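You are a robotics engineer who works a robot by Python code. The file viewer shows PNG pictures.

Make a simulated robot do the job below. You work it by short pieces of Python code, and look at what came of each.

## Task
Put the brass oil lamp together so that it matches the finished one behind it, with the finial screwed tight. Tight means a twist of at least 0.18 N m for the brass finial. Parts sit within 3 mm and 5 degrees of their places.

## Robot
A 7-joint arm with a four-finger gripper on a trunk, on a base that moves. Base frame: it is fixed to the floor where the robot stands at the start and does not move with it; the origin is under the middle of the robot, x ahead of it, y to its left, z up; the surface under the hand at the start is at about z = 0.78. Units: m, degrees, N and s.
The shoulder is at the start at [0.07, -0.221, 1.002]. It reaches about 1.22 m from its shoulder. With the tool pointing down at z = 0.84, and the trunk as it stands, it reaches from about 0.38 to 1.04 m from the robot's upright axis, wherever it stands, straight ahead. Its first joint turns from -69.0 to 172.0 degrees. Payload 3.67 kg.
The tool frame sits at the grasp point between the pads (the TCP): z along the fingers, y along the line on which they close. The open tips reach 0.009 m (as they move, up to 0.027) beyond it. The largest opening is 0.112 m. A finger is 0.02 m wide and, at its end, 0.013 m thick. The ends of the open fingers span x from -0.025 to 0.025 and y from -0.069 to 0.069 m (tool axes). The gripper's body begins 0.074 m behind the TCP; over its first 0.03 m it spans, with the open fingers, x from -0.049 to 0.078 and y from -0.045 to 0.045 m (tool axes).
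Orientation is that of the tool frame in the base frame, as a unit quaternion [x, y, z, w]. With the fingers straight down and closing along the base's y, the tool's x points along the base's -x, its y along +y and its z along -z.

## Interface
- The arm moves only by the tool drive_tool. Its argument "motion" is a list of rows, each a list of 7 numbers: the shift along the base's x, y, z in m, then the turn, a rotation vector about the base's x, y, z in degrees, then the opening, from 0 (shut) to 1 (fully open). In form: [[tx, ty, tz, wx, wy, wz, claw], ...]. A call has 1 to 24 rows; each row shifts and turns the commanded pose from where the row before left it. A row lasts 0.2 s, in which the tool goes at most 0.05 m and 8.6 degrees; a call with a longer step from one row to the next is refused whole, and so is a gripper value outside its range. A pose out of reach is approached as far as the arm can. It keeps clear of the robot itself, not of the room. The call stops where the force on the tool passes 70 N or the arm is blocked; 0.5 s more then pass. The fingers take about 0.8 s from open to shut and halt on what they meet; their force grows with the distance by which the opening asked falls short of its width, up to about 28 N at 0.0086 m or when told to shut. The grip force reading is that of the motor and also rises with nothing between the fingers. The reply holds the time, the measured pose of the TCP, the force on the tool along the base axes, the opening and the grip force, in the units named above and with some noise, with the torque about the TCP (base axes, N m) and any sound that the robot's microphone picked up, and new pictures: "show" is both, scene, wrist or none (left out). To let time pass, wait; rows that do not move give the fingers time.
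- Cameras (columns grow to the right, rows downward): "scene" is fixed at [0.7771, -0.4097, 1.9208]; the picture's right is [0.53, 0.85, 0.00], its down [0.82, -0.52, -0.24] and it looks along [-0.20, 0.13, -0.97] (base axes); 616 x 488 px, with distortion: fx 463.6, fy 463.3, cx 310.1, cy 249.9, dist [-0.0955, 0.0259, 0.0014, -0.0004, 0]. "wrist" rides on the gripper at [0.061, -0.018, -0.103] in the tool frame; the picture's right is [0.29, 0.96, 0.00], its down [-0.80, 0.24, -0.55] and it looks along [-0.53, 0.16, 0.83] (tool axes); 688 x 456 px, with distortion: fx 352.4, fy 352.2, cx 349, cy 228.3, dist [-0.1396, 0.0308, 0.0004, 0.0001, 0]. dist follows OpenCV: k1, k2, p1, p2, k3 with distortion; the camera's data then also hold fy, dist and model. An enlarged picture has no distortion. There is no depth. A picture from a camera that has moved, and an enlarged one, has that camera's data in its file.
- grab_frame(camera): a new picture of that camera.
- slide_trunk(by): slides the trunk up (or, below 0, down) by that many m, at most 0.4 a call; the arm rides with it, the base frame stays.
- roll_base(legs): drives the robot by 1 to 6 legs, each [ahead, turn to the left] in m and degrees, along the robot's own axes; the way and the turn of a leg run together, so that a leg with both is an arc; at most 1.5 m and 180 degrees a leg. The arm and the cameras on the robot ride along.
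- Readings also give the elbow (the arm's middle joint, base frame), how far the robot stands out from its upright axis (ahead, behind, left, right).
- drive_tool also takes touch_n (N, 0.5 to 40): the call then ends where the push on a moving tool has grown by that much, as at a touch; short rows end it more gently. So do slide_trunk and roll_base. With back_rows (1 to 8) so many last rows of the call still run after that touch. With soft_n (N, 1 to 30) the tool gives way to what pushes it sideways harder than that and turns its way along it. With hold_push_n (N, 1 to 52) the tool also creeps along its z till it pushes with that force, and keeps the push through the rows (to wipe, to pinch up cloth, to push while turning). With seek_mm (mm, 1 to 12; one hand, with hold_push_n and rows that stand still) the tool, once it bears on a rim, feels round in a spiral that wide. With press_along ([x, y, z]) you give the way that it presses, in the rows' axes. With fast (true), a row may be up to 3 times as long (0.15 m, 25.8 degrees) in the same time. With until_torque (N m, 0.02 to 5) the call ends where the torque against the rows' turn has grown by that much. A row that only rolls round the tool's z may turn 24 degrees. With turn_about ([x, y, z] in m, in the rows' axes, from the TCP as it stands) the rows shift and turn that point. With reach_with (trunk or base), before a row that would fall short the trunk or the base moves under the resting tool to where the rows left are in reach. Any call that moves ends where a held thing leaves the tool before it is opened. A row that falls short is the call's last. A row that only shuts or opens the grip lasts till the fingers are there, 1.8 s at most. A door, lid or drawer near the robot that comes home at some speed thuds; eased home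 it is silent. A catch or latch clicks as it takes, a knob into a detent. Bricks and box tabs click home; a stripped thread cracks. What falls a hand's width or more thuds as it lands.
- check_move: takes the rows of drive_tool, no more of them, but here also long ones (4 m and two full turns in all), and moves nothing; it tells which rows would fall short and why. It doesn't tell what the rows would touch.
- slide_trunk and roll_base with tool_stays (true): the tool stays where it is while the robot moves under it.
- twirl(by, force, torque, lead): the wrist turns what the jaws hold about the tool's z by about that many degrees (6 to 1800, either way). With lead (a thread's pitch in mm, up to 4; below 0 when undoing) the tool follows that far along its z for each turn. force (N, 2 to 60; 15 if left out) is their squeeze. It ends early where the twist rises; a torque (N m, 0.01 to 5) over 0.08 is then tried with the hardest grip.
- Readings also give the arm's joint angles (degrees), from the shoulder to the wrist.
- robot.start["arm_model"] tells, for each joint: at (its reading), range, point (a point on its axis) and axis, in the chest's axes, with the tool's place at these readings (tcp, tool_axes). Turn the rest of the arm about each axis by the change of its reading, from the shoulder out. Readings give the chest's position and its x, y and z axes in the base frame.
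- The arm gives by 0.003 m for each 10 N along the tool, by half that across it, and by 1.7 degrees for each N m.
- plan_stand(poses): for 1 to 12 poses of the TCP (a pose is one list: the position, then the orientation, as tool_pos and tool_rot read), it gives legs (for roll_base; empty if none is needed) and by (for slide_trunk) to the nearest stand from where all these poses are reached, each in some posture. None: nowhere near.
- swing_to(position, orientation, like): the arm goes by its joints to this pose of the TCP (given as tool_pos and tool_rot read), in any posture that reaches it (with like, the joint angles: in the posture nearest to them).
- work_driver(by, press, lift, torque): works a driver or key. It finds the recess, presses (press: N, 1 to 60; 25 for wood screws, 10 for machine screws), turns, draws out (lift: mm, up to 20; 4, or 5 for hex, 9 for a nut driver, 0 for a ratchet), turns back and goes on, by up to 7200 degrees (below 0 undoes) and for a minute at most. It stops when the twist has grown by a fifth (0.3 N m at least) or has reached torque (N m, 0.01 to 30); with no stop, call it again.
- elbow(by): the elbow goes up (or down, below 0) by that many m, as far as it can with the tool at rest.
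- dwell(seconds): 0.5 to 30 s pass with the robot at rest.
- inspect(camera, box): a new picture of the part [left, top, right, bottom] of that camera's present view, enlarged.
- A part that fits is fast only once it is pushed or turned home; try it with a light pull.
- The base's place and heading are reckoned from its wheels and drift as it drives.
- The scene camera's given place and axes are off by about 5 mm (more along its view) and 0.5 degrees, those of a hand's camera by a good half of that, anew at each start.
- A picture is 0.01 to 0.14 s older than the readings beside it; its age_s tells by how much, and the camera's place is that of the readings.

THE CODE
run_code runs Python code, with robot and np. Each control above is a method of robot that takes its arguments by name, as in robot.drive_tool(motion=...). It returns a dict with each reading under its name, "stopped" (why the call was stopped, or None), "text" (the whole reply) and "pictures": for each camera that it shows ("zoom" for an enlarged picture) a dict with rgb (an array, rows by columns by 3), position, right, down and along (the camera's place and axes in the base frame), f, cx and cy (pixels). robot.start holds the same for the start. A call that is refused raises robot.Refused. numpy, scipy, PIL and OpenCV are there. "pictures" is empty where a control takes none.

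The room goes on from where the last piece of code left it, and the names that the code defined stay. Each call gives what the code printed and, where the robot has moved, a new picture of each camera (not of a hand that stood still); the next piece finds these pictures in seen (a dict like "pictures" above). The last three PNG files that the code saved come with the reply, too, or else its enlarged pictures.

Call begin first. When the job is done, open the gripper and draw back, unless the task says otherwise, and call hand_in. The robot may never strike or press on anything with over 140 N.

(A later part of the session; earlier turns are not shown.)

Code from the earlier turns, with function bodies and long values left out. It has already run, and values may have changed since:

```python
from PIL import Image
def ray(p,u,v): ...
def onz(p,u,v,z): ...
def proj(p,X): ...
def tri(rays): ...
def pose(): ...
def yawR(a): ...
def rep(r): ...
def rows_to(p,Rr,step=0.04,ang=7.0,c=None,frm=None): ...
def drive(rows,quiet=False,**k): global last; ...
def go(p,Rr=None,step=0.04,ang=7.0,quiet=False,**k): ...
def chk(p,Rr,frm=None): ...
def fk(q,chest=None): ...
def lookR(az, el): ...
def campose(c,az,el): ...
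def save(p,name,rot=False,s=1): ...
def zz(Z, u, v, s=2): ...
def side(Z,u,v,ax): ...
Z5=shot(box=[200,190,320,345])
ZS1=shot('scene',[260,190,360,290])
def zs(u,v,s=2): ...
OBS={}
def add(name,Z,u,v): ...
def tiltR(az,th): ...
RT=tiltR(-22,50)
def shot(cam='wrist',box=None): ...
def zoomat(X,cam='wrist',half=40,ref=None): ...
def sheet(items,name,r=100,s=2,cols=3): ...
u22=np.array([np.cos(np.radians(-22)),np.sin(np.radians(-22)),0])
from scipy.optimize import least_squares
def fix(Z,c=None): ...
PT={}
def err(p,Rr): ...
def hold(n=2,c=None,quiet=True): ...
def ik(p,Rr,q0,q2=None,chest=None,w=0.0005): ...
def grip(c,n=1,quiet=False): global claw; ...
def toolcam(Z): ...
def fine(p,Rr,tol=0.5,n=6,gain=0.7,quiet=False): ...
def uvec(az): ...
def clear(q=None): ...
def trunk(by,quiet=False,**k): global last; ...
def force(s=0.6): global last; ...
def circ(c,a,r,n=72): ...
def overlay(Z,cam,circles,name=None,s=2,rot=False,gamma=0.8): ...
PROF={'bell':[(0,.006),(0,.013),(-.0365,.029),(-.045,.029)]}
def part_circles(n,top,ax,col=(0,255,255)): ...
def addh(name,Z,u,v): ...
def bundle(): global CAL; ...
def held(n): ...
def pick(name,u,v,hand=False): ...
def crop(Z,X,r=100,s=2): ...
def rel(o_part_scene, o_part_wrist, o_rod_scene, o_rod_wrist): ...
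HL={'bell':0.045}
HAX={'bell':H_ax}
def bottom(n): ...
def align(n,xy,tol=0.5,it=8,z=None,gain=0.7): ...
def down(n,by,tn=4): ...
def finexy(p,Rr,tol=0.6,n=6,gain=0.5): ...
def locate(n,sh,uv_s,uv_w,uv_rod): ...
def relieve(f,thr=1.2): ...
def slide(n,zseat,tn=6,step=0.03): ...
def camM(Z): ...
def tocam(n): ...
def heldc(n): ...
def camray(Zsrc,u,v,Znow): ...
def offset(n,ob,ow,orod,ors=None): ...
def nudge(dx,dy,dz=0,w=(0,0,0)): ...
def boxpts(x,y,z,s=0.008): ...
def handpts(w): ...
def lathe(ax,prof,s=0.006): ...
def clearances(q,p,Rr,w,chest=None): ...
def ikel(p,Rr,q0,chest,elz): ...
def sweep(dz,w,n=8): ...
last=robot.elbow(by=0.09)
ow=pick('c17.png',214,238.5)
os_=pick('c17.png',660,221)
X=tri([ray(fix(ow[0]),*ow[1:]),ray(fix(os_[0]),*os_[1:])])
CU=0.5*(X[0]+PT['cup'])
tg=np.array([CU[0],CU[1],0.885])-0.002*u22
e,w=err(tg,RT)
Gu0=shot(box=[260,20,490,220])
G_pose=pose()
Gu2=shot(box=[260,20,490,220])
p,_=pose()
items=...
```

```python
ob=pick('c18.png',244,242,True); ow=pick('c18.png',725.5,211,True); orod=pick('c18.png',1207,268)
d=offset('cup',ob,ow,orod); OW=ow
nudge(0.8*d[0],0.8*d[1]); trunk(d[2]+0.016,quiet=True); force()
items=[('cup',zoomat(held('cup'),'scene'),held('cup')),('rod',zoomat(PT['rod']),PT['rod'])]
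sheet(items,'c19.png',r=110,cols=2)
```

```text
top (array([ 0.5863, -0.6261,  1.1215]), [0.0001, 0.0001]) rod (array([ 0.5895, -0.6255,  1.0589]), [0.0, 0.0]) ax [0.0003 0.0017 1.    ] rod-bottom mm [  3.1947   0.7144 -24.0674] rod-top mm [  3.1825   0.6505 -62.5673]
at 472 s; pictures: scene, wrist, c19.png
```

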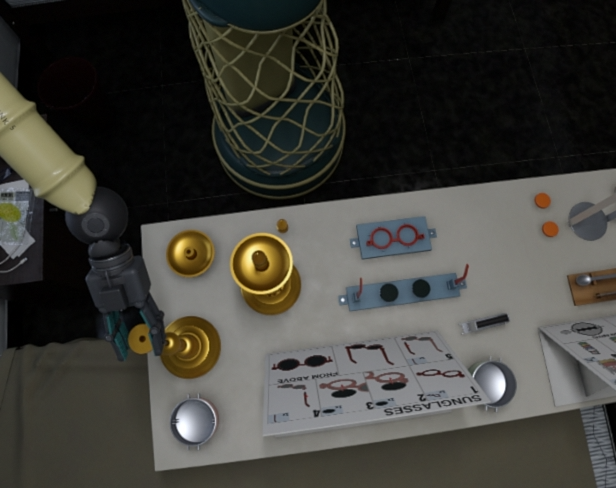

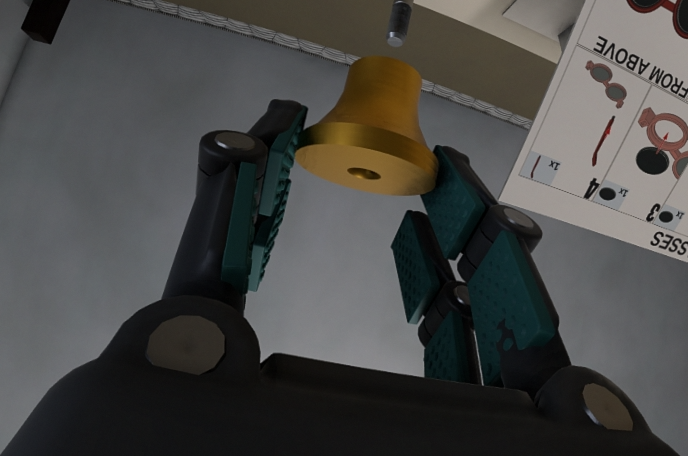

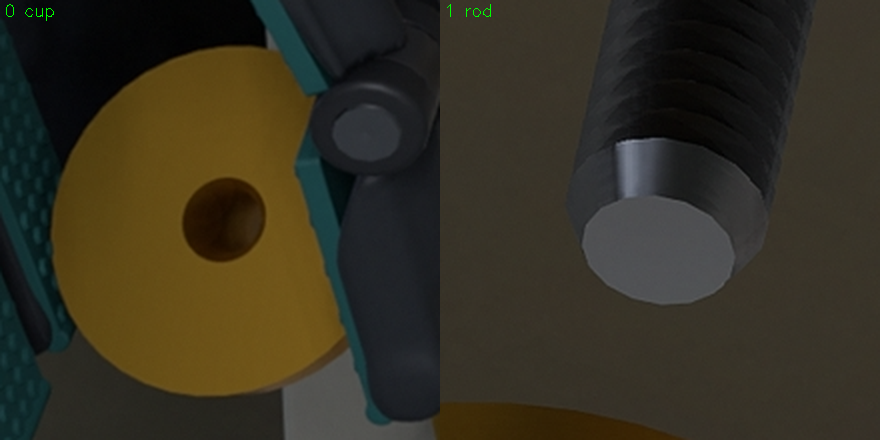

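```python
ob=pick('c19.png',224,220,True); orod=pick('c19.png',659,250)
d=offset('cup',ob,OW,orod)
if np.linalg.norm(d[:2])>0.0004: nudge(d[0],d[1])
F0=force(1.0); print(F0)
ok=True
for by in (0.020,0.015,0.015):
    st,f=down('cup',by,4); f=relieve(f)
    if np.linalg.norm(f)>2.5: ok=False; break
if ok: slide('cup',0.975)
```

```text
top (array([ 0.5883, -0.626 ,  1.1141]), [0.0002, 0.0002]) rod (array([ 0.5895, -0.6256,  1.0589]), [0.0001, 0.0001]) ax [ 0.0018 -0.0002  1.    ] rod-bottom mm [  1.2821   0.3953 -16.6606] rod-top mm [  1.2127   0.4041 -55.1606]
[ 0.04 -0.02 -1.96]
bottom [ 0.5884 -0.6254  1.0574] dF [ 0.03 -0.01 -0.19] T [-0.01, -0.01, 0.0] w 0.0494  []
bottom [ 0.5891 -0.6243  1.0424] dF [ 0.31  0.12 -0.16] T [-0.02, 0.02, 0.02] w 0.0494  []
bottom [ 0.5894 -0.6245  1.0276] dF [ 0.12  0.1  -0.01] T [-0.01, -0.02, -0.01] w 0.0494  []
bottom [ 0.5889 -0.6244  0.9985] dF [0.03 0.2  0.13] T [-0.02, 0.0, 0.04] w 0.0494  []
bottom [ 0.588  -0.6259  0.981 ] dF [-0.16 -0.42  0.44] T [-0.02, 0.05, -0.01] w 0.0494  []
bottom [ 0.5886 -0.625   0.9752] dF [-0.62 -0.83  0.78] T [-0.03, 0.02, 0.03] w 0.0494 STOP []
at 487 s; pictures: scene, wrist
```

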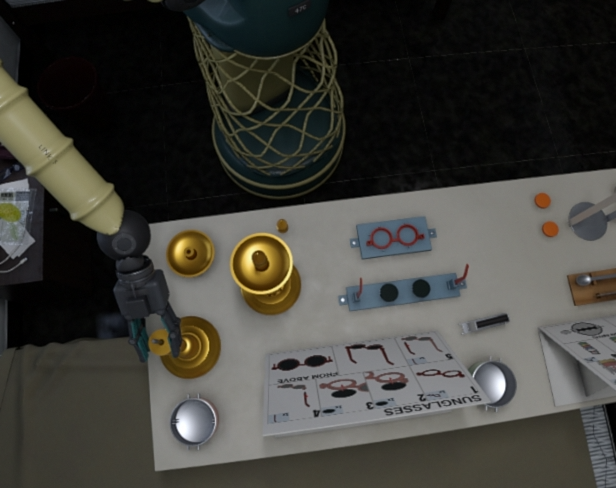

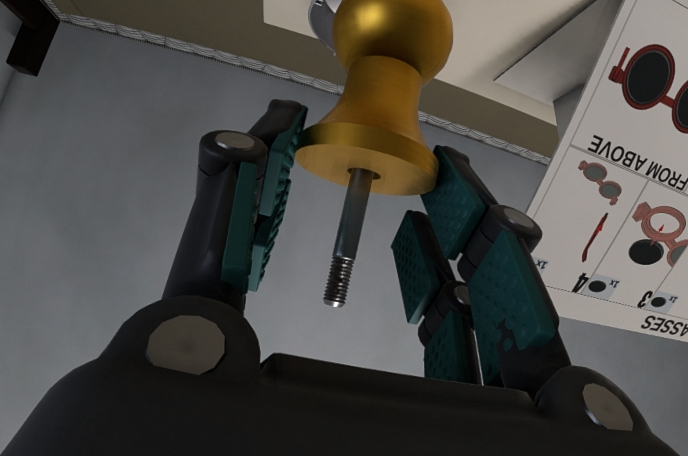

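```python
grip(0.455); grip(0.65)
trunk(0.02,touch_n=6,quiet=True)
p,_=pose(); go(p-0.07*u22+[0,0,0.01],RT,step=0.02); force()
Zr=shot(); save(Zr,'zr.png',True,2)
DI=PT['dish'].copy()
RY=yawR(-24)
go([0.44,-0.56,1.08],tiltR(-24,30),ang=5); print(clear())
go([DI[0],DI[1],1.05],RY,ang=5); print(clear())
grip(0.36)
go([DI[0],DI[1],0.92],RY,step=0.025); force(); print(clear(),last['elbow'],last['chest position'])
items=[('dish',zoomat(DI),DI),('dish',zoomat(DI,'scene'),DI),('rod',zoomat(PT['rod'],'scene'),PT['rod'])]
sheet(items,'c20.png',r=120)
```

```text
t 487.8 pos [0.5886, -0.6247, 1.0293] rot [0.175, 0.89, -0.081, 0.413] F [-0.1, -0.5, 0.2] T [-0.01, 0.02, 0.02] w 0.0506 g 0.2 q [166.1, 45.9, -15.1, 115.1, -136.5, -24.9, 104.0] stop None
t 488.4 pos [0.59, -0.6256, 1.0297] rot [0.176, 0.89, -0.081, 0.414] F [0.2, 0.2, -0.7] T [-0.02, -0.03, 0.03] w 0.0724 g 0.0 q [166.1, 45.8, -15.2, 115.0, -136.4, -24.7, 103.9] stop None
t 492.3 pos [0.5227, -0.5964, 1.0609] rot [0.17, 0.888, -0.081, 0.419] F [0.0, -0.1, 0.0] T [0.01, 0.01, 0.0] w 0.0724 g 0.1 q [169.9, 35.6, -24.3, 124.7, -157.6, -22.1, 130.9] stop None
t 494.5 pos [0.4422, -0.5628, 1.0793] rot [0.203, 0.945, -0.054, 0.252] F [-0.4, 0.0, 0.2] T [0.01, 0.01, 0.0] w 0.0724 g 0.1 q [165.6, 10.5, -34.9, 127.2, -135.2, 8.2, 124.9] stop None
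[0.306, 0.341]
t 496.9 pos [0.3896, -0.5111, 1.0501] rot [0.205, 0.979, -0.002, 0.0] F [-0.4, 0.0, 0.9] T [0.01, -0.01, -0.01] w 0.0724 g 0.0 q [146.9, -8.4, -46.8, 122.3, -138.9, 46.6, 133.6] stop None
[0.269, 0.311]
t 497.7 pos [0.3901, -0.5116, 1.0499] rot [0.205, 0.979, -0.002, 0.0] F [0.9, 0.2, -0.6] T [0.03, 0.02, 0.01] w 0.0404 g 0.0 q [146.9, -8.3, -46.8, 122.3, -138.9, 46.5, 133.5] stop None
t 499.4 pos [0.39, -0.5173, 0.9187] rot [0.211, 0.978, 0.002, 0.0] F [0.0, -0.3, 0.5] T [0.01, -0.02, 0.02] w 0.0404 g 0.1 q [139.1, 1.4, -39.4, 123.2, -130.8, 32.4, 127.4] stop None
[0.196, 0.238] [0.2989, -0.2541, 1.5364] [-0.1316, 0.0011, 1.161]
at 500 s; pictures: scene, wrist, zr.png, c20.png
```

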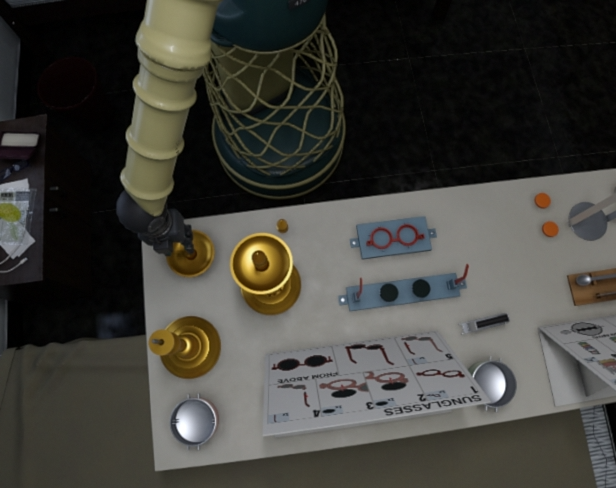

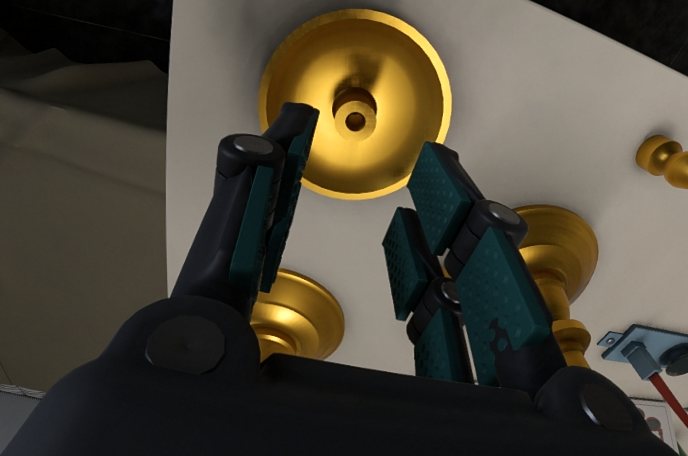

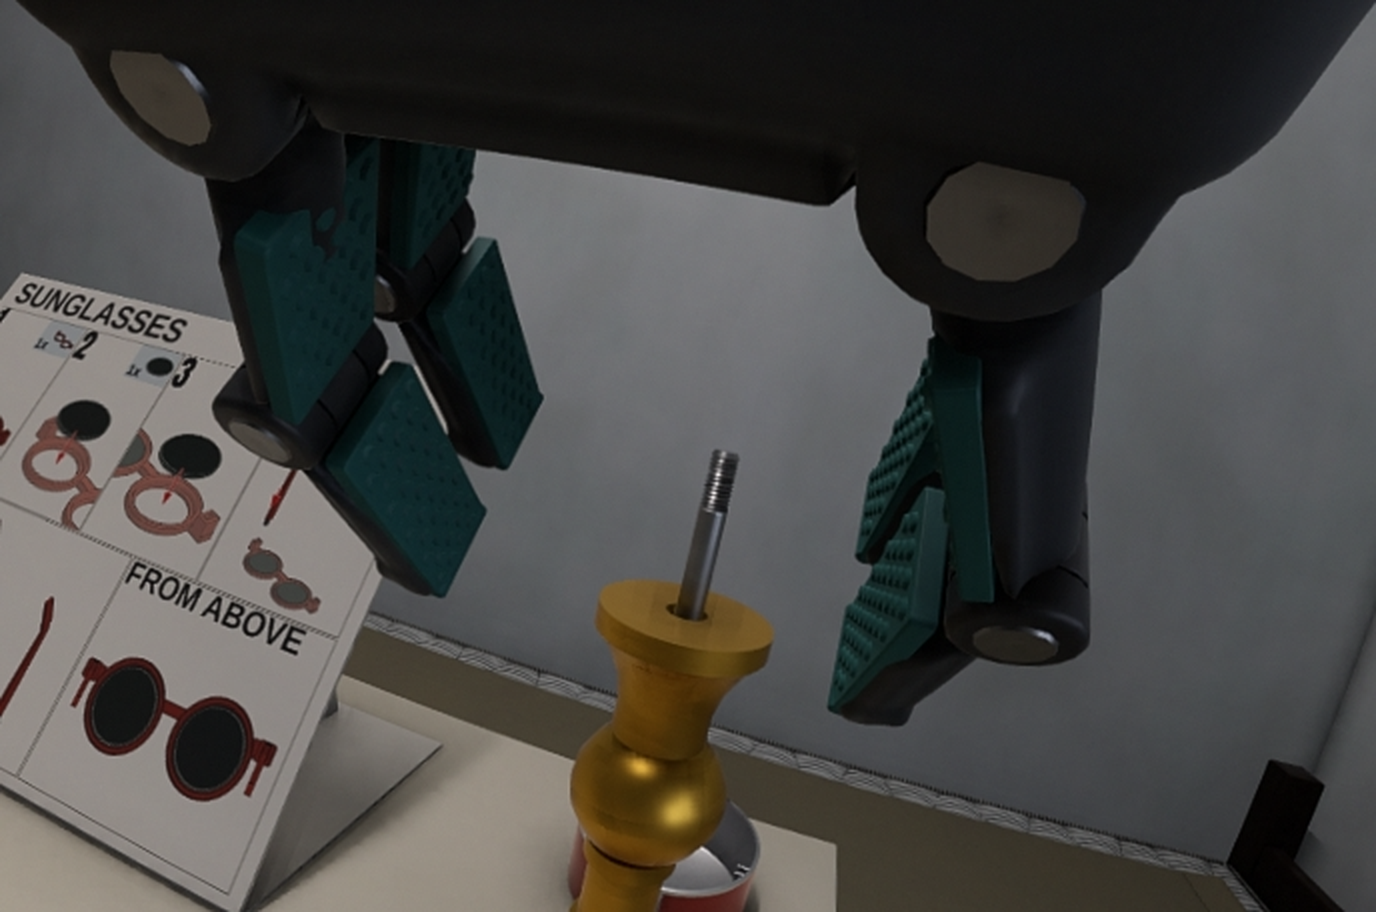

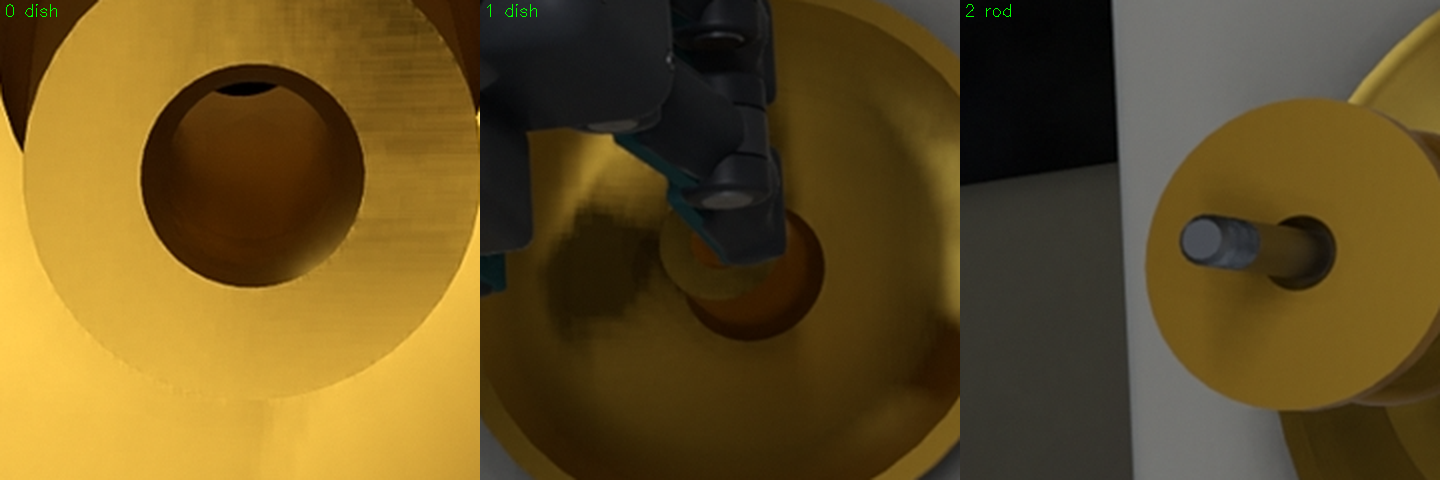

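```python
ow=pick('c20.png',252.5,176)
print(onz(fix(ow[0]),*ow[1:],0.8145),[onz(fix(o[0]),*o[1:],0.8145) for o in OBS['dish'][:2]],tri([ray(fix(o[0]),*o[1:]) for o in OBS['dish']]))
DI=tri([ray(fix(o[0]),*o[1:]) for o in OBS['dish']])[0]
tg=np.array([DI[0],DI[1],0.86])
go(tg,RY,step=0.015); force(); e,w=err(tg,RY); print(e,w)
nudge(e[0]/1000*0.7,e[1]/1000*0.7,0,0.7*w); force(); print(err(tg,RY))
Gi0=shot(box=[250,60,470,260])
PROF['dish']=[(0,.006),(0,.0125),(-.014,.061)]
overlay(Gi0,fix(Gi0),part_circles('dish',DI,np.array([0,0,1.])),'o2.png')
```

```text
[ 0.3875 -0.5135  0.8145] [array([ 0.3896, -0.5137,  0.8145]), array([ 0.3895, -0.5146,  0.8145])] (array([ 0.3887, -0.5138,  0.8127]), [0.0008, 0.001, 0.0007])
t 501.2 pos [0.3883, -0.5135, 0.8586] rot [0.207, 0.978, 0.0, 0.0] F [-0.2, 0.2, 1.2] T [0.0, 0.03, 0.03] w 0.0404 g 0.0 q [135.8, 6.5, -34.7, 123.1, -128.1, 24.8, 124.7] stop None
[ 0.4058 -0.5846  1.    ] [ 0.0238  0.1121 -0.0987]
(array([0.2058, 0.0154, 1.6   ]), array([ 0.0238,  0.1121, -0.0987]))
at 503 s; pictures: scene, wrist, o2.png
```

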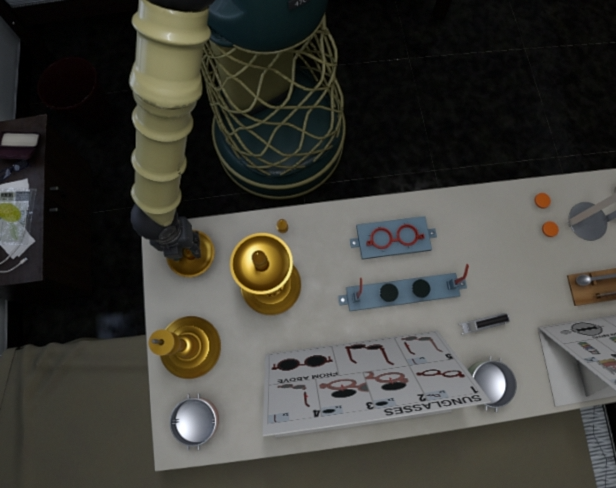

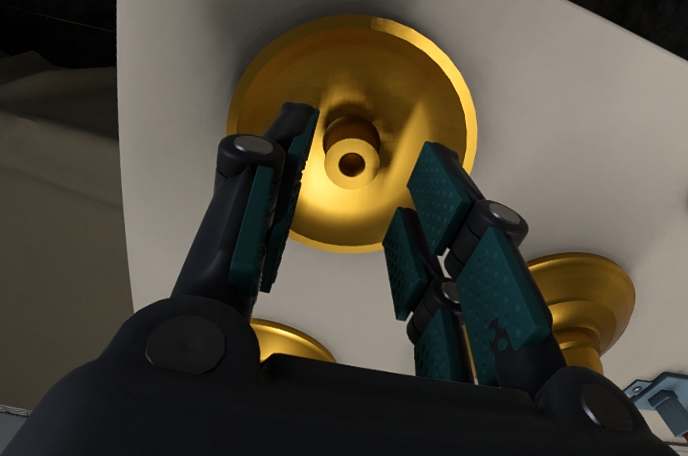

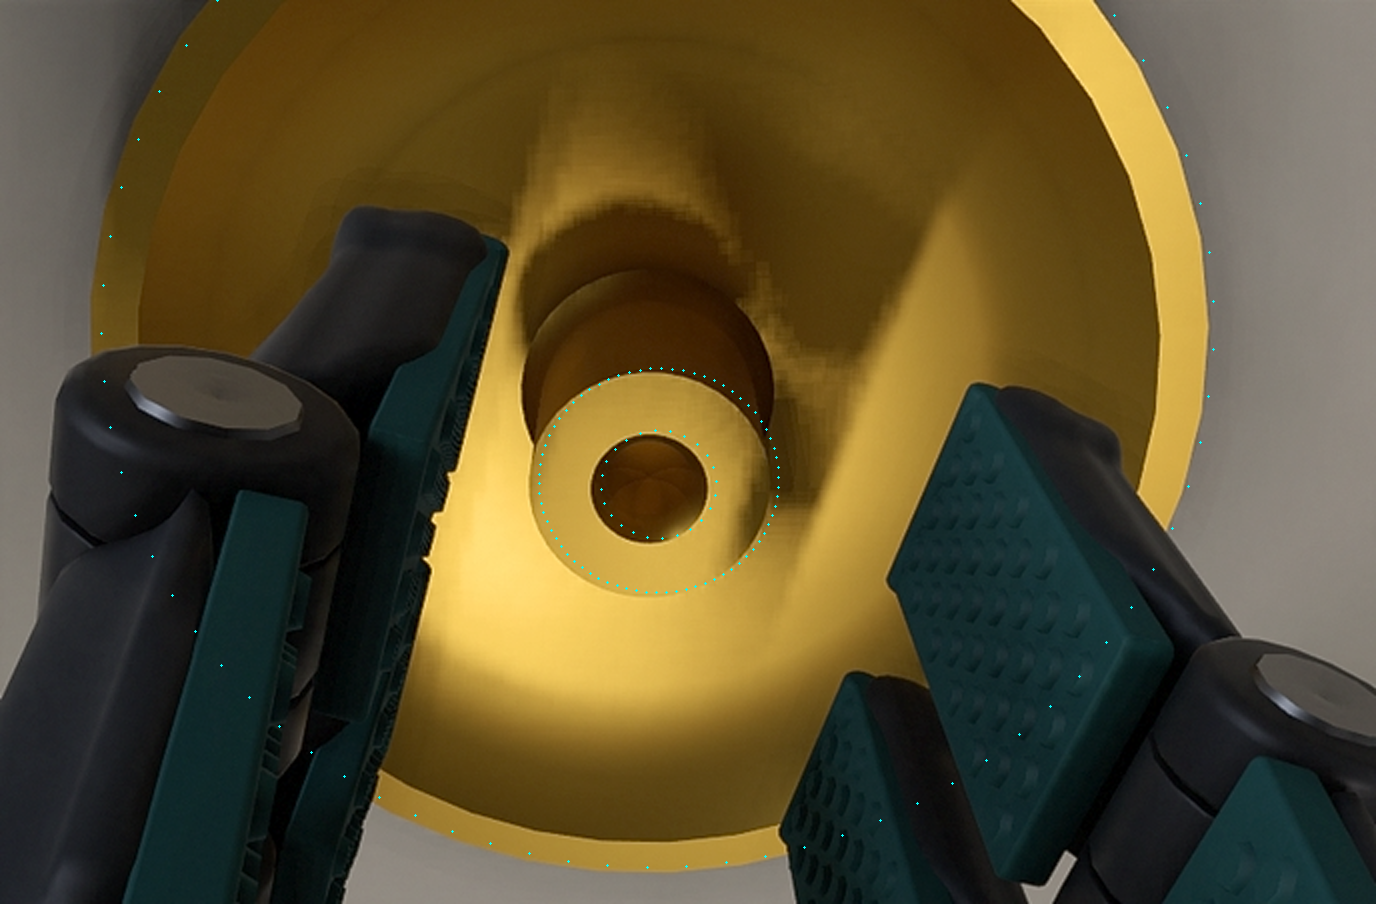

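```python
grip(0.31)
trunk(0.8245-pose()[0][2],touch_n=3); print(force(),pose()[0])
grip(0.235); grip(0.19); grip(0.08,2); print(force())
G_pose=pose(); Gi1=shot(box=[200,20,520,320])
trunk(0.05); print(force())
Gi2=shot(box=[200,20,520,320])
HAX['dish']=G_pose[1].inv().apply([0,0,1.]); PT['h_dish']=G_pose[1].inv().apply(DI-G_pose[0]); HL['dish']=0.0343
print(PT['h_dish'],HAX['dish'])
PT['h_dish'][:2]=0
overlay(Gi2,toolcam(Gi2),part_circles('dish',PT['h_dish'],HAX['dish']),'o1.png')
Image.fromarray(np.hstack([g['rgb'] for g in (Gi1,Gi2)])).save('o3.png')
```

```text
t 503.4 pos [0.3901, -0.5143, 0.8596] rot [0.207, 0.978, 0.0, 0.001] F [-0.3, 0.6, 0.6] T [-0.01, -0.02, 0.0] w 0.0346 g 0.1 q [135.8, 6.6, -34.8, 123.0, -128.1, 24.8, 124.6] stop None
t 506.1 pos [0.3887, -0.5139, 0.8236] rot [0.207, 0.978, 0.0, 0.0] F [-0.6, 0.0, -0.1] T [0.03, 0.03, -0.02] w 0.0346 g 0.1 q [135.6, 6.8, -34.6, 122.9, -127.9, 24.6, 124.4] stop None
[-0.28  0.    0.17] [ 0.3888 -0.514   0.8236]
t 507.1 pos [0.389, -0.5144, 0.8232] rot [0.207, 0.978, 0.0, 0.0] F [-0.1, 0.7, 0.1] T [-0.02, 0.01, -0.02] w 0.0267 g 0.1 q [135.6, 6.8, -34.6, 122.9, -127.9, 24.6, 124.4] stop None
t 507.4 pos [0.3902, -0.5145, 0.8247] rot [0.207, 0.978, 0.0, 0.0] F [-1.1, -0.4, -0.4] T [0.01, -0.01, 0.04] w 0.0225 g 3.6 q [135.5, 6.7, -34.7, 122.8, -127.9, 24.7, 124.5] stop None
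t 508.1 pos [0.39, -0.5143, 0.8247] rot [0.206, 0.979, 0.0, 0.0] F [1.4, -0.9, 0.8] T [-0.02, 0.01, -0.01] w 0.0225 g 26.9 q [135.6, 6.7, -34.6, 122.9, -127.9, 24.6, 124.4] stop None
[ 1.25 -0.68  1.15]
t 509.9 pos [0.3901, -0.5141, 0.8741] rot [0.207, 0.978, 0.0, 0.0] F [-0.1, -0.1, -4.3] T [0.04, -0.01, -0.02] w 0.0225 g 27.1 q [135.9, 6.3, -35.0, 123.0, -128.1, 25.3, 124.6] stop None
[ 0.39 -0.03 -4.07]
[0.0012 0.     0.012 ] [-0.002   0.0004 -1.    ]
at 510 s; pictures: scene, wrist, o1.png, o3.png
```

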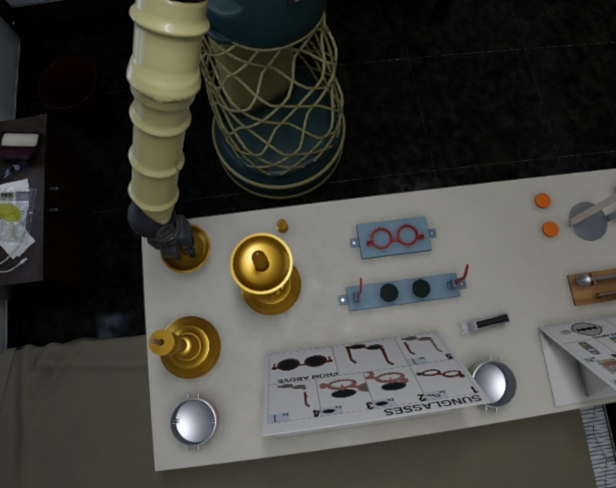

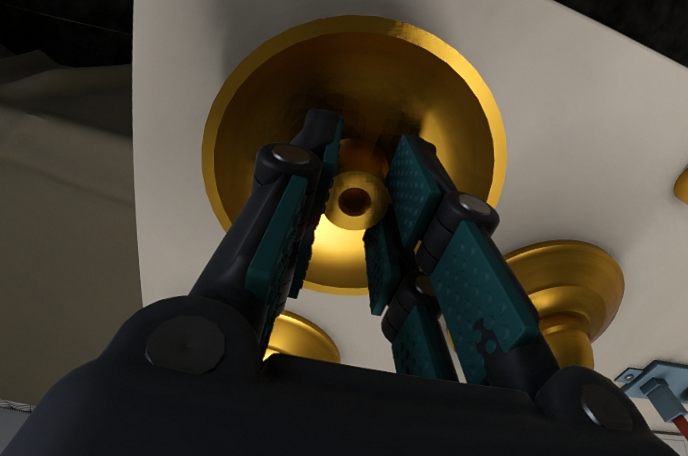

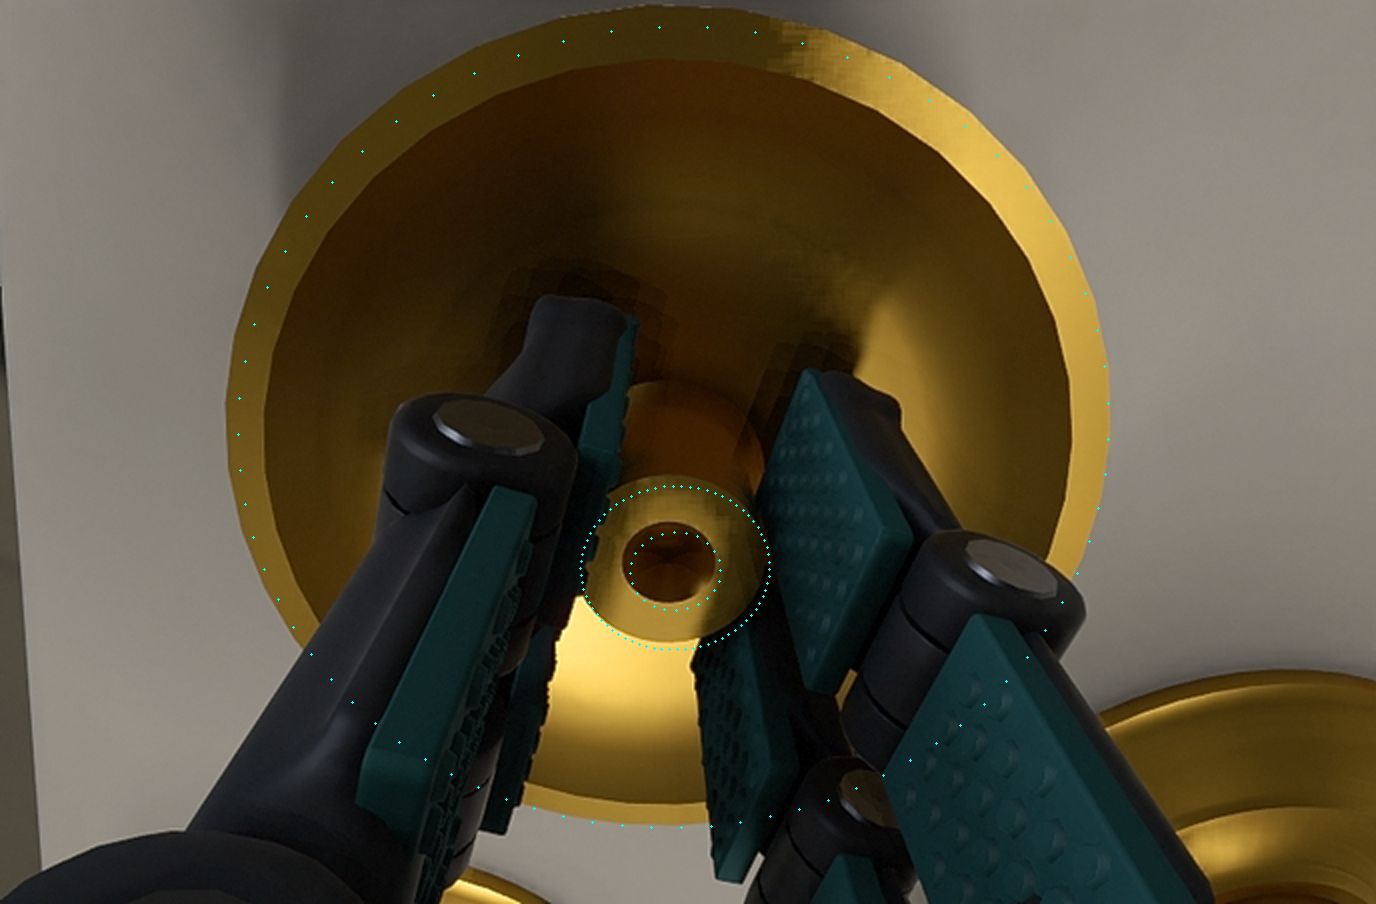

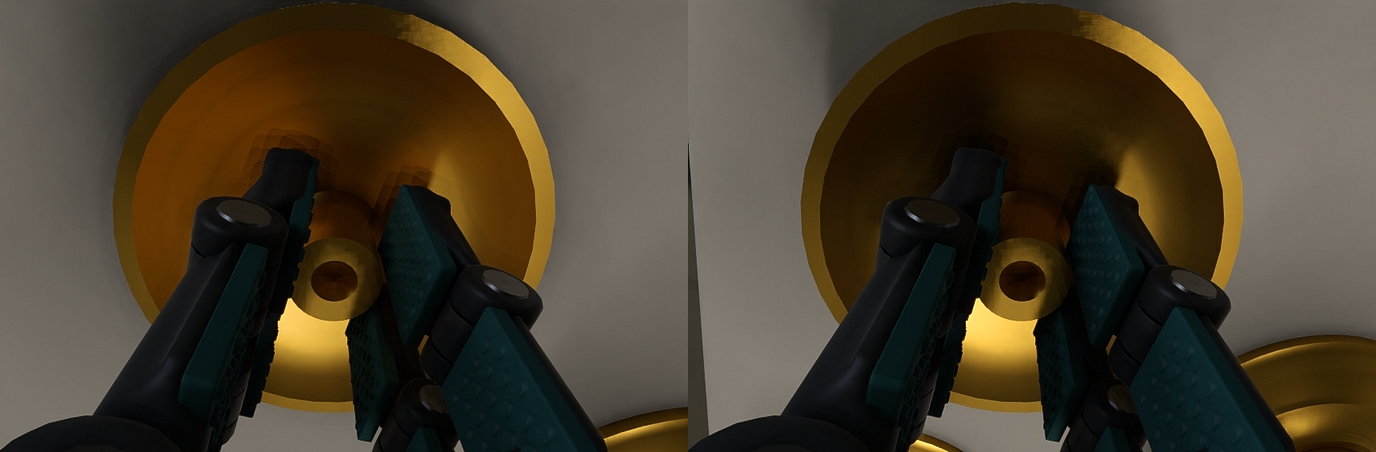

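```python
PT['h_dish']=np.array([0.0005,-0.0003,0.011])
trunk(0.12,quiet=True)
p,_=pose(); go([p[0],p[1],1.14],RY,step=0.025); print(clear())
go([0.589,-0.6258,1.14],RY,step=0.025); print(clear())
go([0.589,-0.6258,1.125],RY,step=0.01); force(); print(clear(),last['elbow'],last['chest position'],bottom('dish'))
Zd=zoomat(held('dish')-[0,0,0.014],'scene',half=45)
p,Rr=pose()
overlay(Zd,fix(Zd),part_circles('dish',held('dish'),Rr.apply(HAX['dish'])),'o2.png')
```

```text
t 514.2 pos [0.3908, -0.5135, 1.141] rot [0.207, 0.978, 0.0, 0.0] F [0.5, 0.5, -4.5] T [-0.02, -0.01, 0.0] w 0.0225 g 27.6 q [144.5, -5.3, -44.5, 122.9, -136.3, 41.9, 131.7] stop None
[0.333, 0.377]
t 516.7 pos [0.5886, -0.6245, 1.1413] rot [0.211, 0.977, 0.0, 0.002] F [0.4, 0.1, -4.3] T [-0.02, -0.03, -0.01] w 0.0225 g 27.7 q [127.3, 1.4, -49.0, 88.5, -136.1, 58.6, 142.4] stop None
[0.344, 0.304]
t 518.3 pos [0.5872, -0.6275, 1.1247] rot [0.207, 0.978, 0.0, 0.001] F [-0.2, -0.6, -3.4] T [0.0, 0.0, -0.02] w 0.0225 g 27.4 q [126.3, 1.9, -48.6, 88.8, -135.4, 57.5, 141.2] stop None
[0.333, 0.287] [0.3689, -0.2631, 1.5823] [-0.131, -0.0011, 1.2935] [ 0.5868 -0.6276  1.0793]
at 519 s; pictures: scene, wrist, o2.png
```

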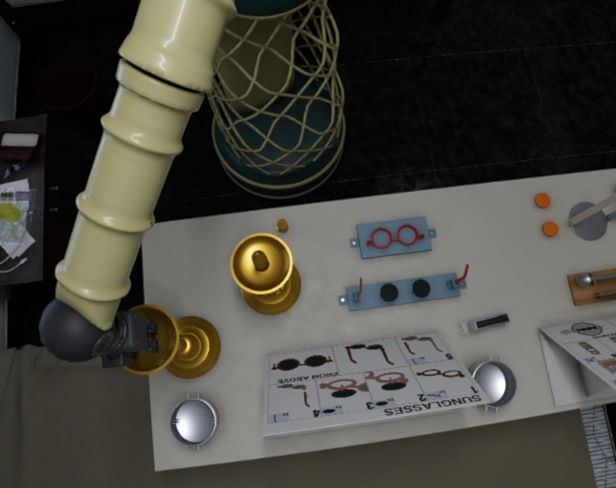

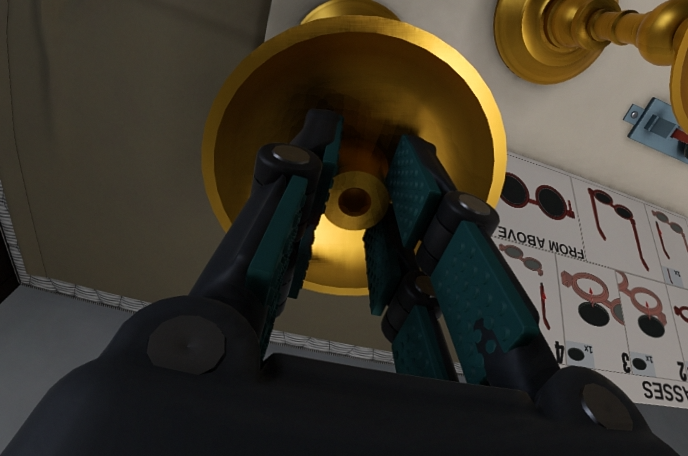

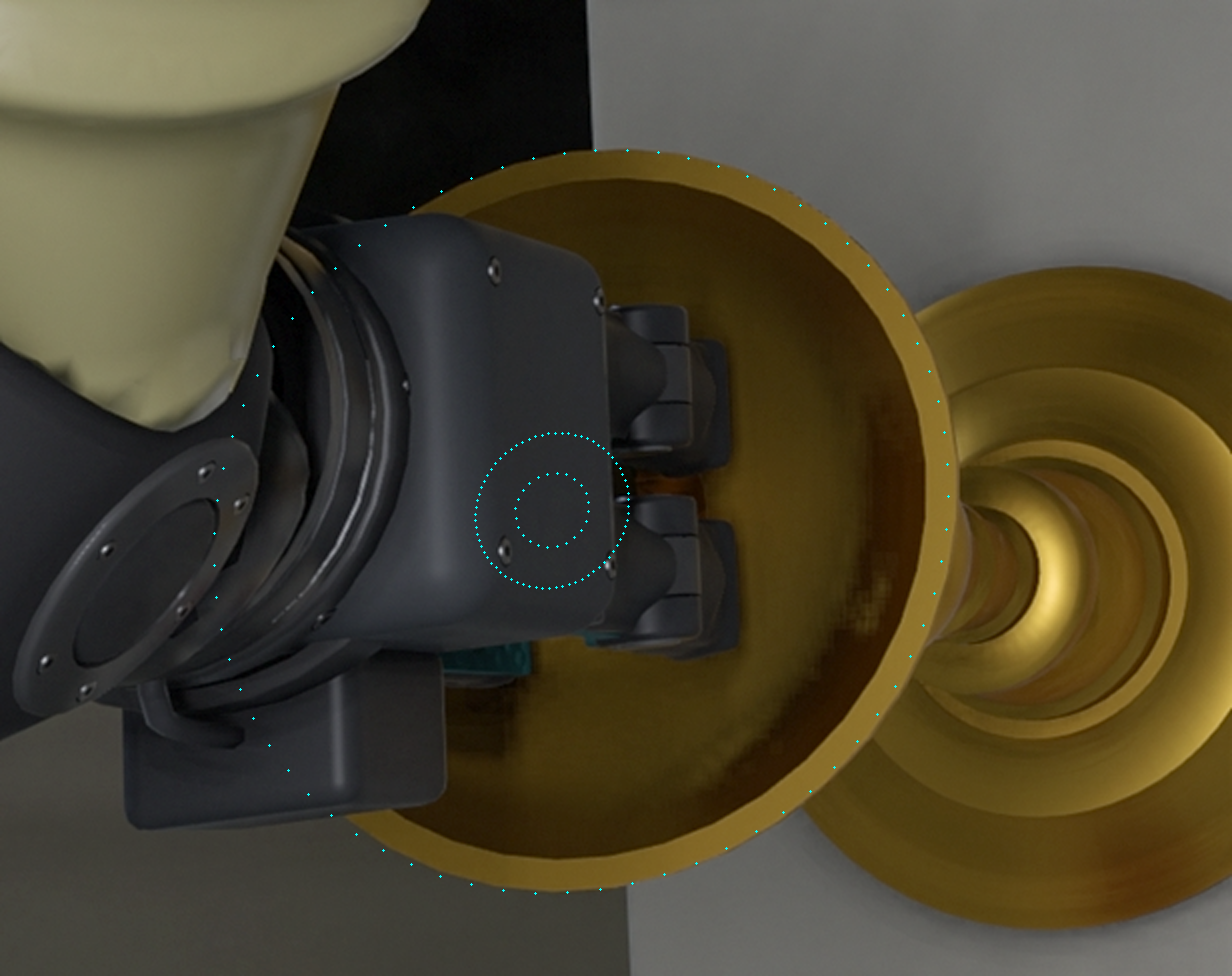

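```python
from scipy.ndimage import map_coordinates, gaussian_filter
def fitrim(Z,c,r0,angs,dr=0.003,sign=1):
    F=fix(Z); g=gaussian_filter(Z['rgb'][...,:2].astype(float).mean(2),0.7); P=[]
    for a in np.radians(angs):
        rr=np.linspace(r0-dr,r0+dr,61); X=c+np.outer(rr,[np.cos(a),np.sin(a),0]); uv=proj(F,X)
        v=map_coordinates(g,[uv[:,1],uv[:,0]],order=1); gr=sign*np.gradient(v); i=np.argmax(gr)
        if 2<i<58: P.append(X[i])
    P=np.array(P); s=least_squares(lambda x:(np.linalg.norm(P[:,:2]-x[:2],axis=1)-x[2])*1000,[c[0],c[1],r0],loss='soft_l1',f_scale=0.2,x_scale=0.001)
    return s.x,np.round(np.percentile(np.abs(s.fun),[50,90]),2),len(P)
RODS=onz(fix(OBS['rod'][1][0]),*OBS['rod'][1][1:],1.0585); print(RODS)
def dishoff():
    c=held('dish')-[0,0,0.013]; Z=zoomat(c,'scene',half=45)
    x,q,n=fitrim(Z,c+[0.0005,0.001,0],0.0565,np.arange(-45,150,3)); print(x,q,n,'z',c[2]); return RODS[:2]-x[:2]
d=dishoff(); print(d*1000)
nudge(0.8*d[0],0.8*d[1]); trunk(-0.012,quiet=True); force()
d=dishoff(); print(d*1000,bottom('dish'))
```

```text
[ 0.5894 -0.6256  1.0585]
[ 0.5875 -0.626   0.0558] [0.04 0.11] 65 z 1.1005989203479347
[1.8926 0.3479]
[ 0.5887 -0.6248  0.0557] [0.06 0.11] 65 z 1.0883989190801076
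[ 0.667  -0.8205] [ 0.5888 -0.6273  1.0671]
at 521 s; pictures: scene, wrist, 629_zoom.png, 634_zoom.png
```

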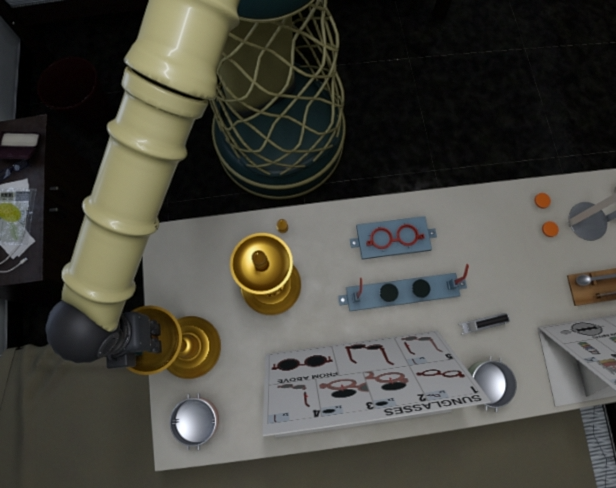

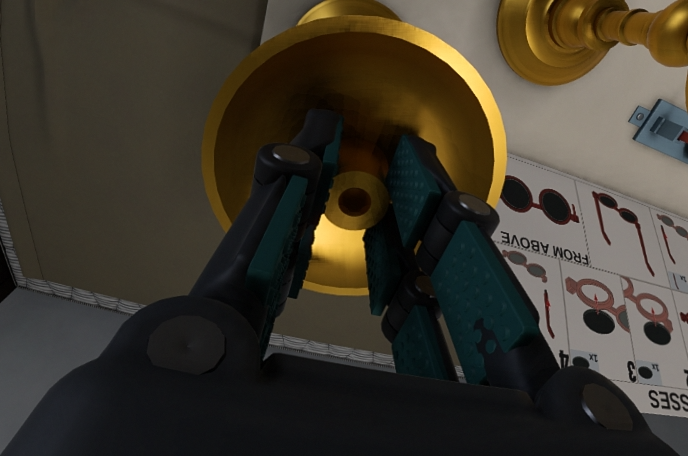

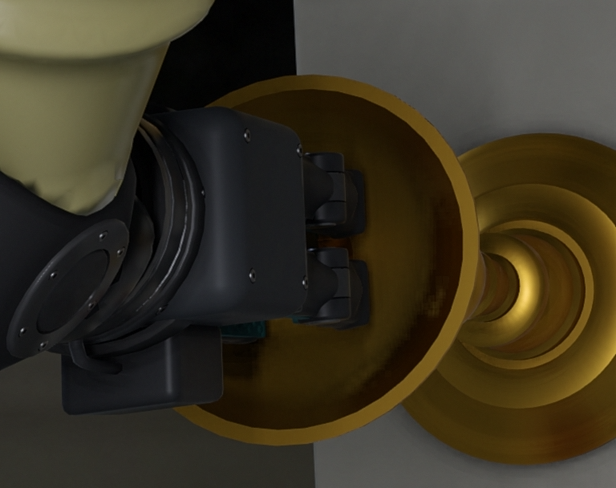

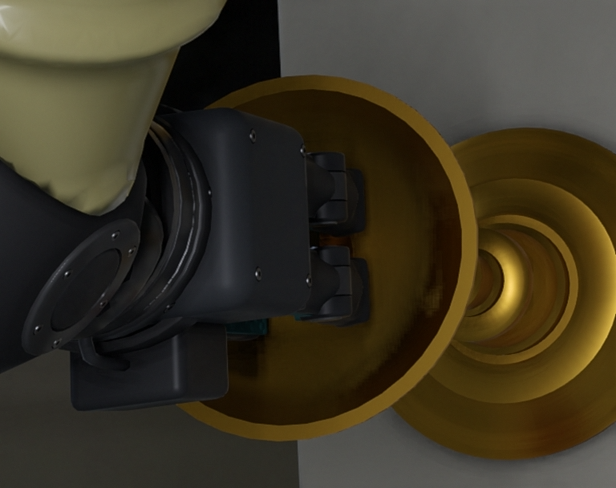

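```python
nudge(d[0],d[1]); F0=force(1.0); d=dishoff(); print(F0,d*1000)
ok=True
for by in (0.014,0.012):
    st,f=down('dish',by,4); f=relieve(f)
    if np.linalg.norm(f)>2.5: ok=False; break
if ok: slide('dish',1.0135)
Zt=shot(box=[280,130,440,260]); save(Zt,'zt.png',False,2)
```

```text
[ 0.5892 -0.6261  0.0558] [0.05 0.14] 65 z 1.0872989203479346
[-0.05  0.06 -4.07] [0.1575 0.5026]
bottom [ 0.5886 -0.6277  1.0525] dF [0.58 1.34 0.14] T [0.03, 0.0, 0.02] w 0.0225  []
  relieved [ 0.1  -0.2  -0.21]
bottom [ 0.5889 -0.6275  1.0396] dF [ 0.17  0.2  -0.14] T [-0.01, 0.01, 0.02] w 0.0225  []
bottom [ 0.5889 -0.627   1.0222] dF [ 0.05 -0.09  0.08] T [-0.03, 0.0, 0.01] w 0.0225  []
bottom [ 0.5901 -0.6262  1.0126] dF [-0.37 -0.31 -0.13] T [0.01, -0.01, -0.01] w 0.0225 STOP []
at 532 s; pictures: scene, wrist, zt.png
```

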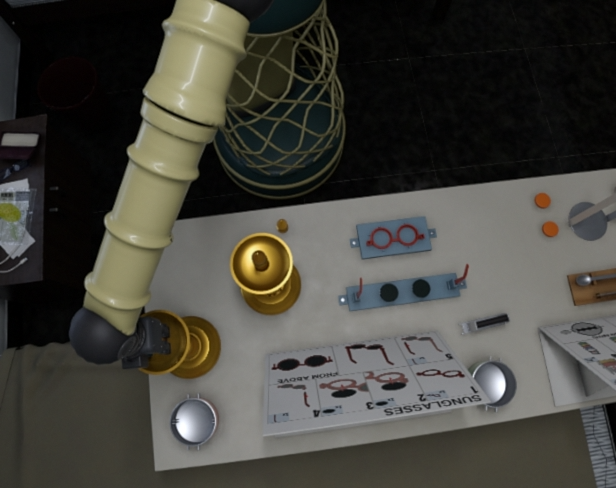

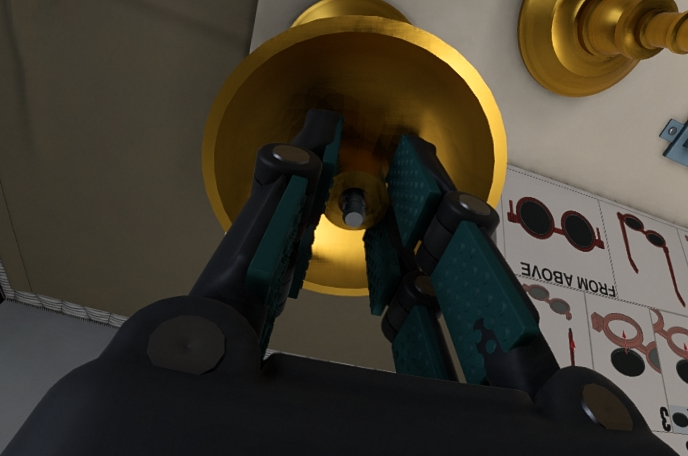

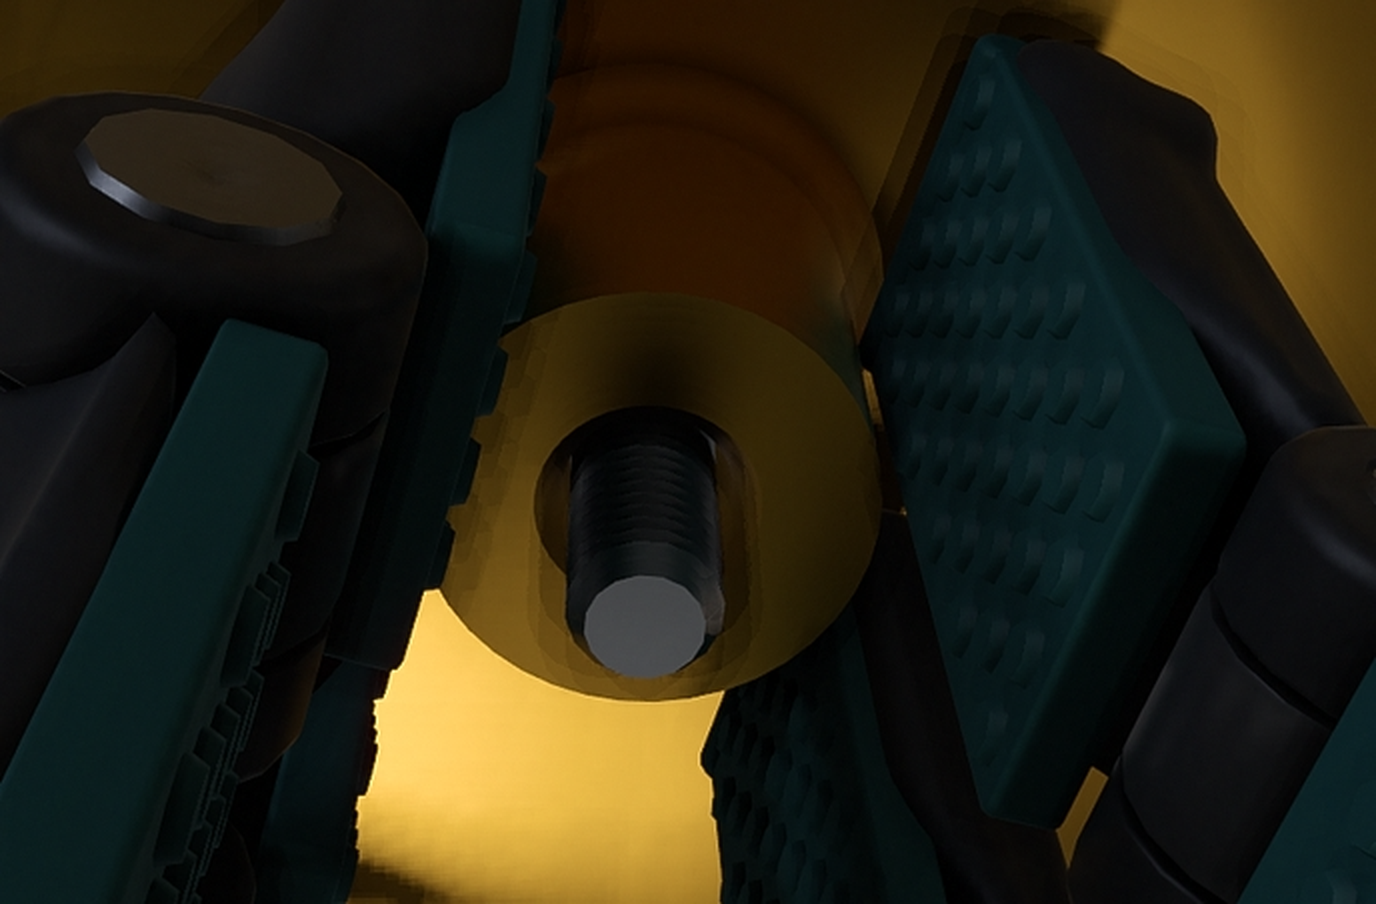

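```python
REF_pose=pose(); REF_w=shot(); REF_z=shot(box=[200,10,520,320]); REF_s=zoomat(held('dish'),'scene',half=45)
grip(0.215); grip(0.36); force()
REF_z2=shot(box=[200,10,520,320])
trunk(0.05,touch_n=5); force()
REF_z3=shot(box=[200,10,520,320]); save(REF_z3,'r3.png',False,2)
trunk(0.04,quiet=True)
FI=onz(fix(ZS1),*zs(350,372),0.786); print(FI, onz(fix(Z5),*zz(Z5,830,499),0.846))
go([0.44,-0.58,1.16],RY); print(clear())
go([0.41,-0.28,1.16],RY); print(clear())
go([0.435,-0.275,0.97],RY,step=0.025); force(); print(clear(),last['elbow'],last['chest position'])
FT=onz(fix(Z5),*zz(Z5,830,499),0.846)
Zf=zoomat(FT-[0,0,0.02],half=55); save(Zf,'zf.png',False,2)
sweep(0.81-0.97,0.04,4)
```

```text
t 533.0 pos [0.5903, -0.6254, 1.0573] rot [0.206, 0.979, -0.004, -0.001] F [-0.2, 0.5, 0.2] T [0.01, 0.05, 0.01] w 0.0244 g 0.1 q [126.1, 1.9, -48.2, 88.6, -136.0, 57.2, 141.9] stop None
t 533.6 pos [0.5906, -0.6258, 1.0578] rot [0.206, 0.979, -0.002, -0.001] F [0.6, -0.3, -0.1] T [0.02, -0.04, -0.03] w 0.0408 g 0.0 q [126.1, 1.9, -48.3, 88.5, -136.0, 57.3, 141.9] stop None
t 537.9 pos [0.5902, -0.6252, 1.1084] rot [0.206, 0.979, -0.002, -0.001] F [0.3, 0.4, 0.2] T [-0.03, 0.0, -0.02] w 0.0408 g 0.1 q [126.0, 1.9, -48.3, 88.5, -136.0, 57.3, 141.9] stop None
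[ 0.4491 -0.2832  0.786 ] [ 0.4472 -0.2815  0.846 ]
t 541.1 pos [0.4409, -0.5775, 1.1569] rot [0.206, 0.979, -0.002, -0.001] F [0.9, -0.5, -0.2] T [-0.01, 0.01, 0.05] w 0.0401 g 0.1 q [137.4, -2.2, -48.3, 112.7, -134.8, 47.0, 130.7] stop None
[0.354, 0.354]
t 543.7 pos [0.4074, -0.2809, 1.1607] rot [0.211, 0.978, -0.001, 0.001] F [0.5, -0.4, -0.2] T [-0.03, 0.02, 0.0] w 0.0401 g 0.1 q [155.8, -14.3, -16.5, 131.9, -142.8, 33.1, 162.2] stop None
[0.325, 0.504]
t 546.2 pos [0.4399, -0.2723, 0.9741] rot [0.207, 0.978, 0.004, 0.001] F [-0.5, -0.2, 0.5] T [0.03, 0.0, 0.0] w 0.0401 g 0.0 q [134.2, -5.5, -10.3, 126.3, -125.9, 14.3, 147.4] stop None
[0.178, 0.401] [0.3364, -0.177, 1.6529] [-0.1319, 0.0003, 1.3197]
0.974 {'card': (0.337, 0.409), 'pot': (0.434, 0.509), 'lamp': (0.315, 0.343), 'model': (0.046, 0.099)}
0.92 {'card': (0.314, 0.383), 'pot': (0.422, 0.481), 'lamp': (0.291, 0.336), 'model': (0.044, 0.066)}
0.867 {'card': (0.299, 0.357), 'pot': (0.417, 0.456), 'lamp': (0.274, 0.335), 'model': (0.061, 0.054)}
0.814 {'card': (0.289, 0.331), 'pot': (0.408, 0.437), 'lamp': (0.267, 0.323), 'model': (0.054, 0.053)}
at 547 s; pictures: scene, wrist, r3.png, zf.png
```

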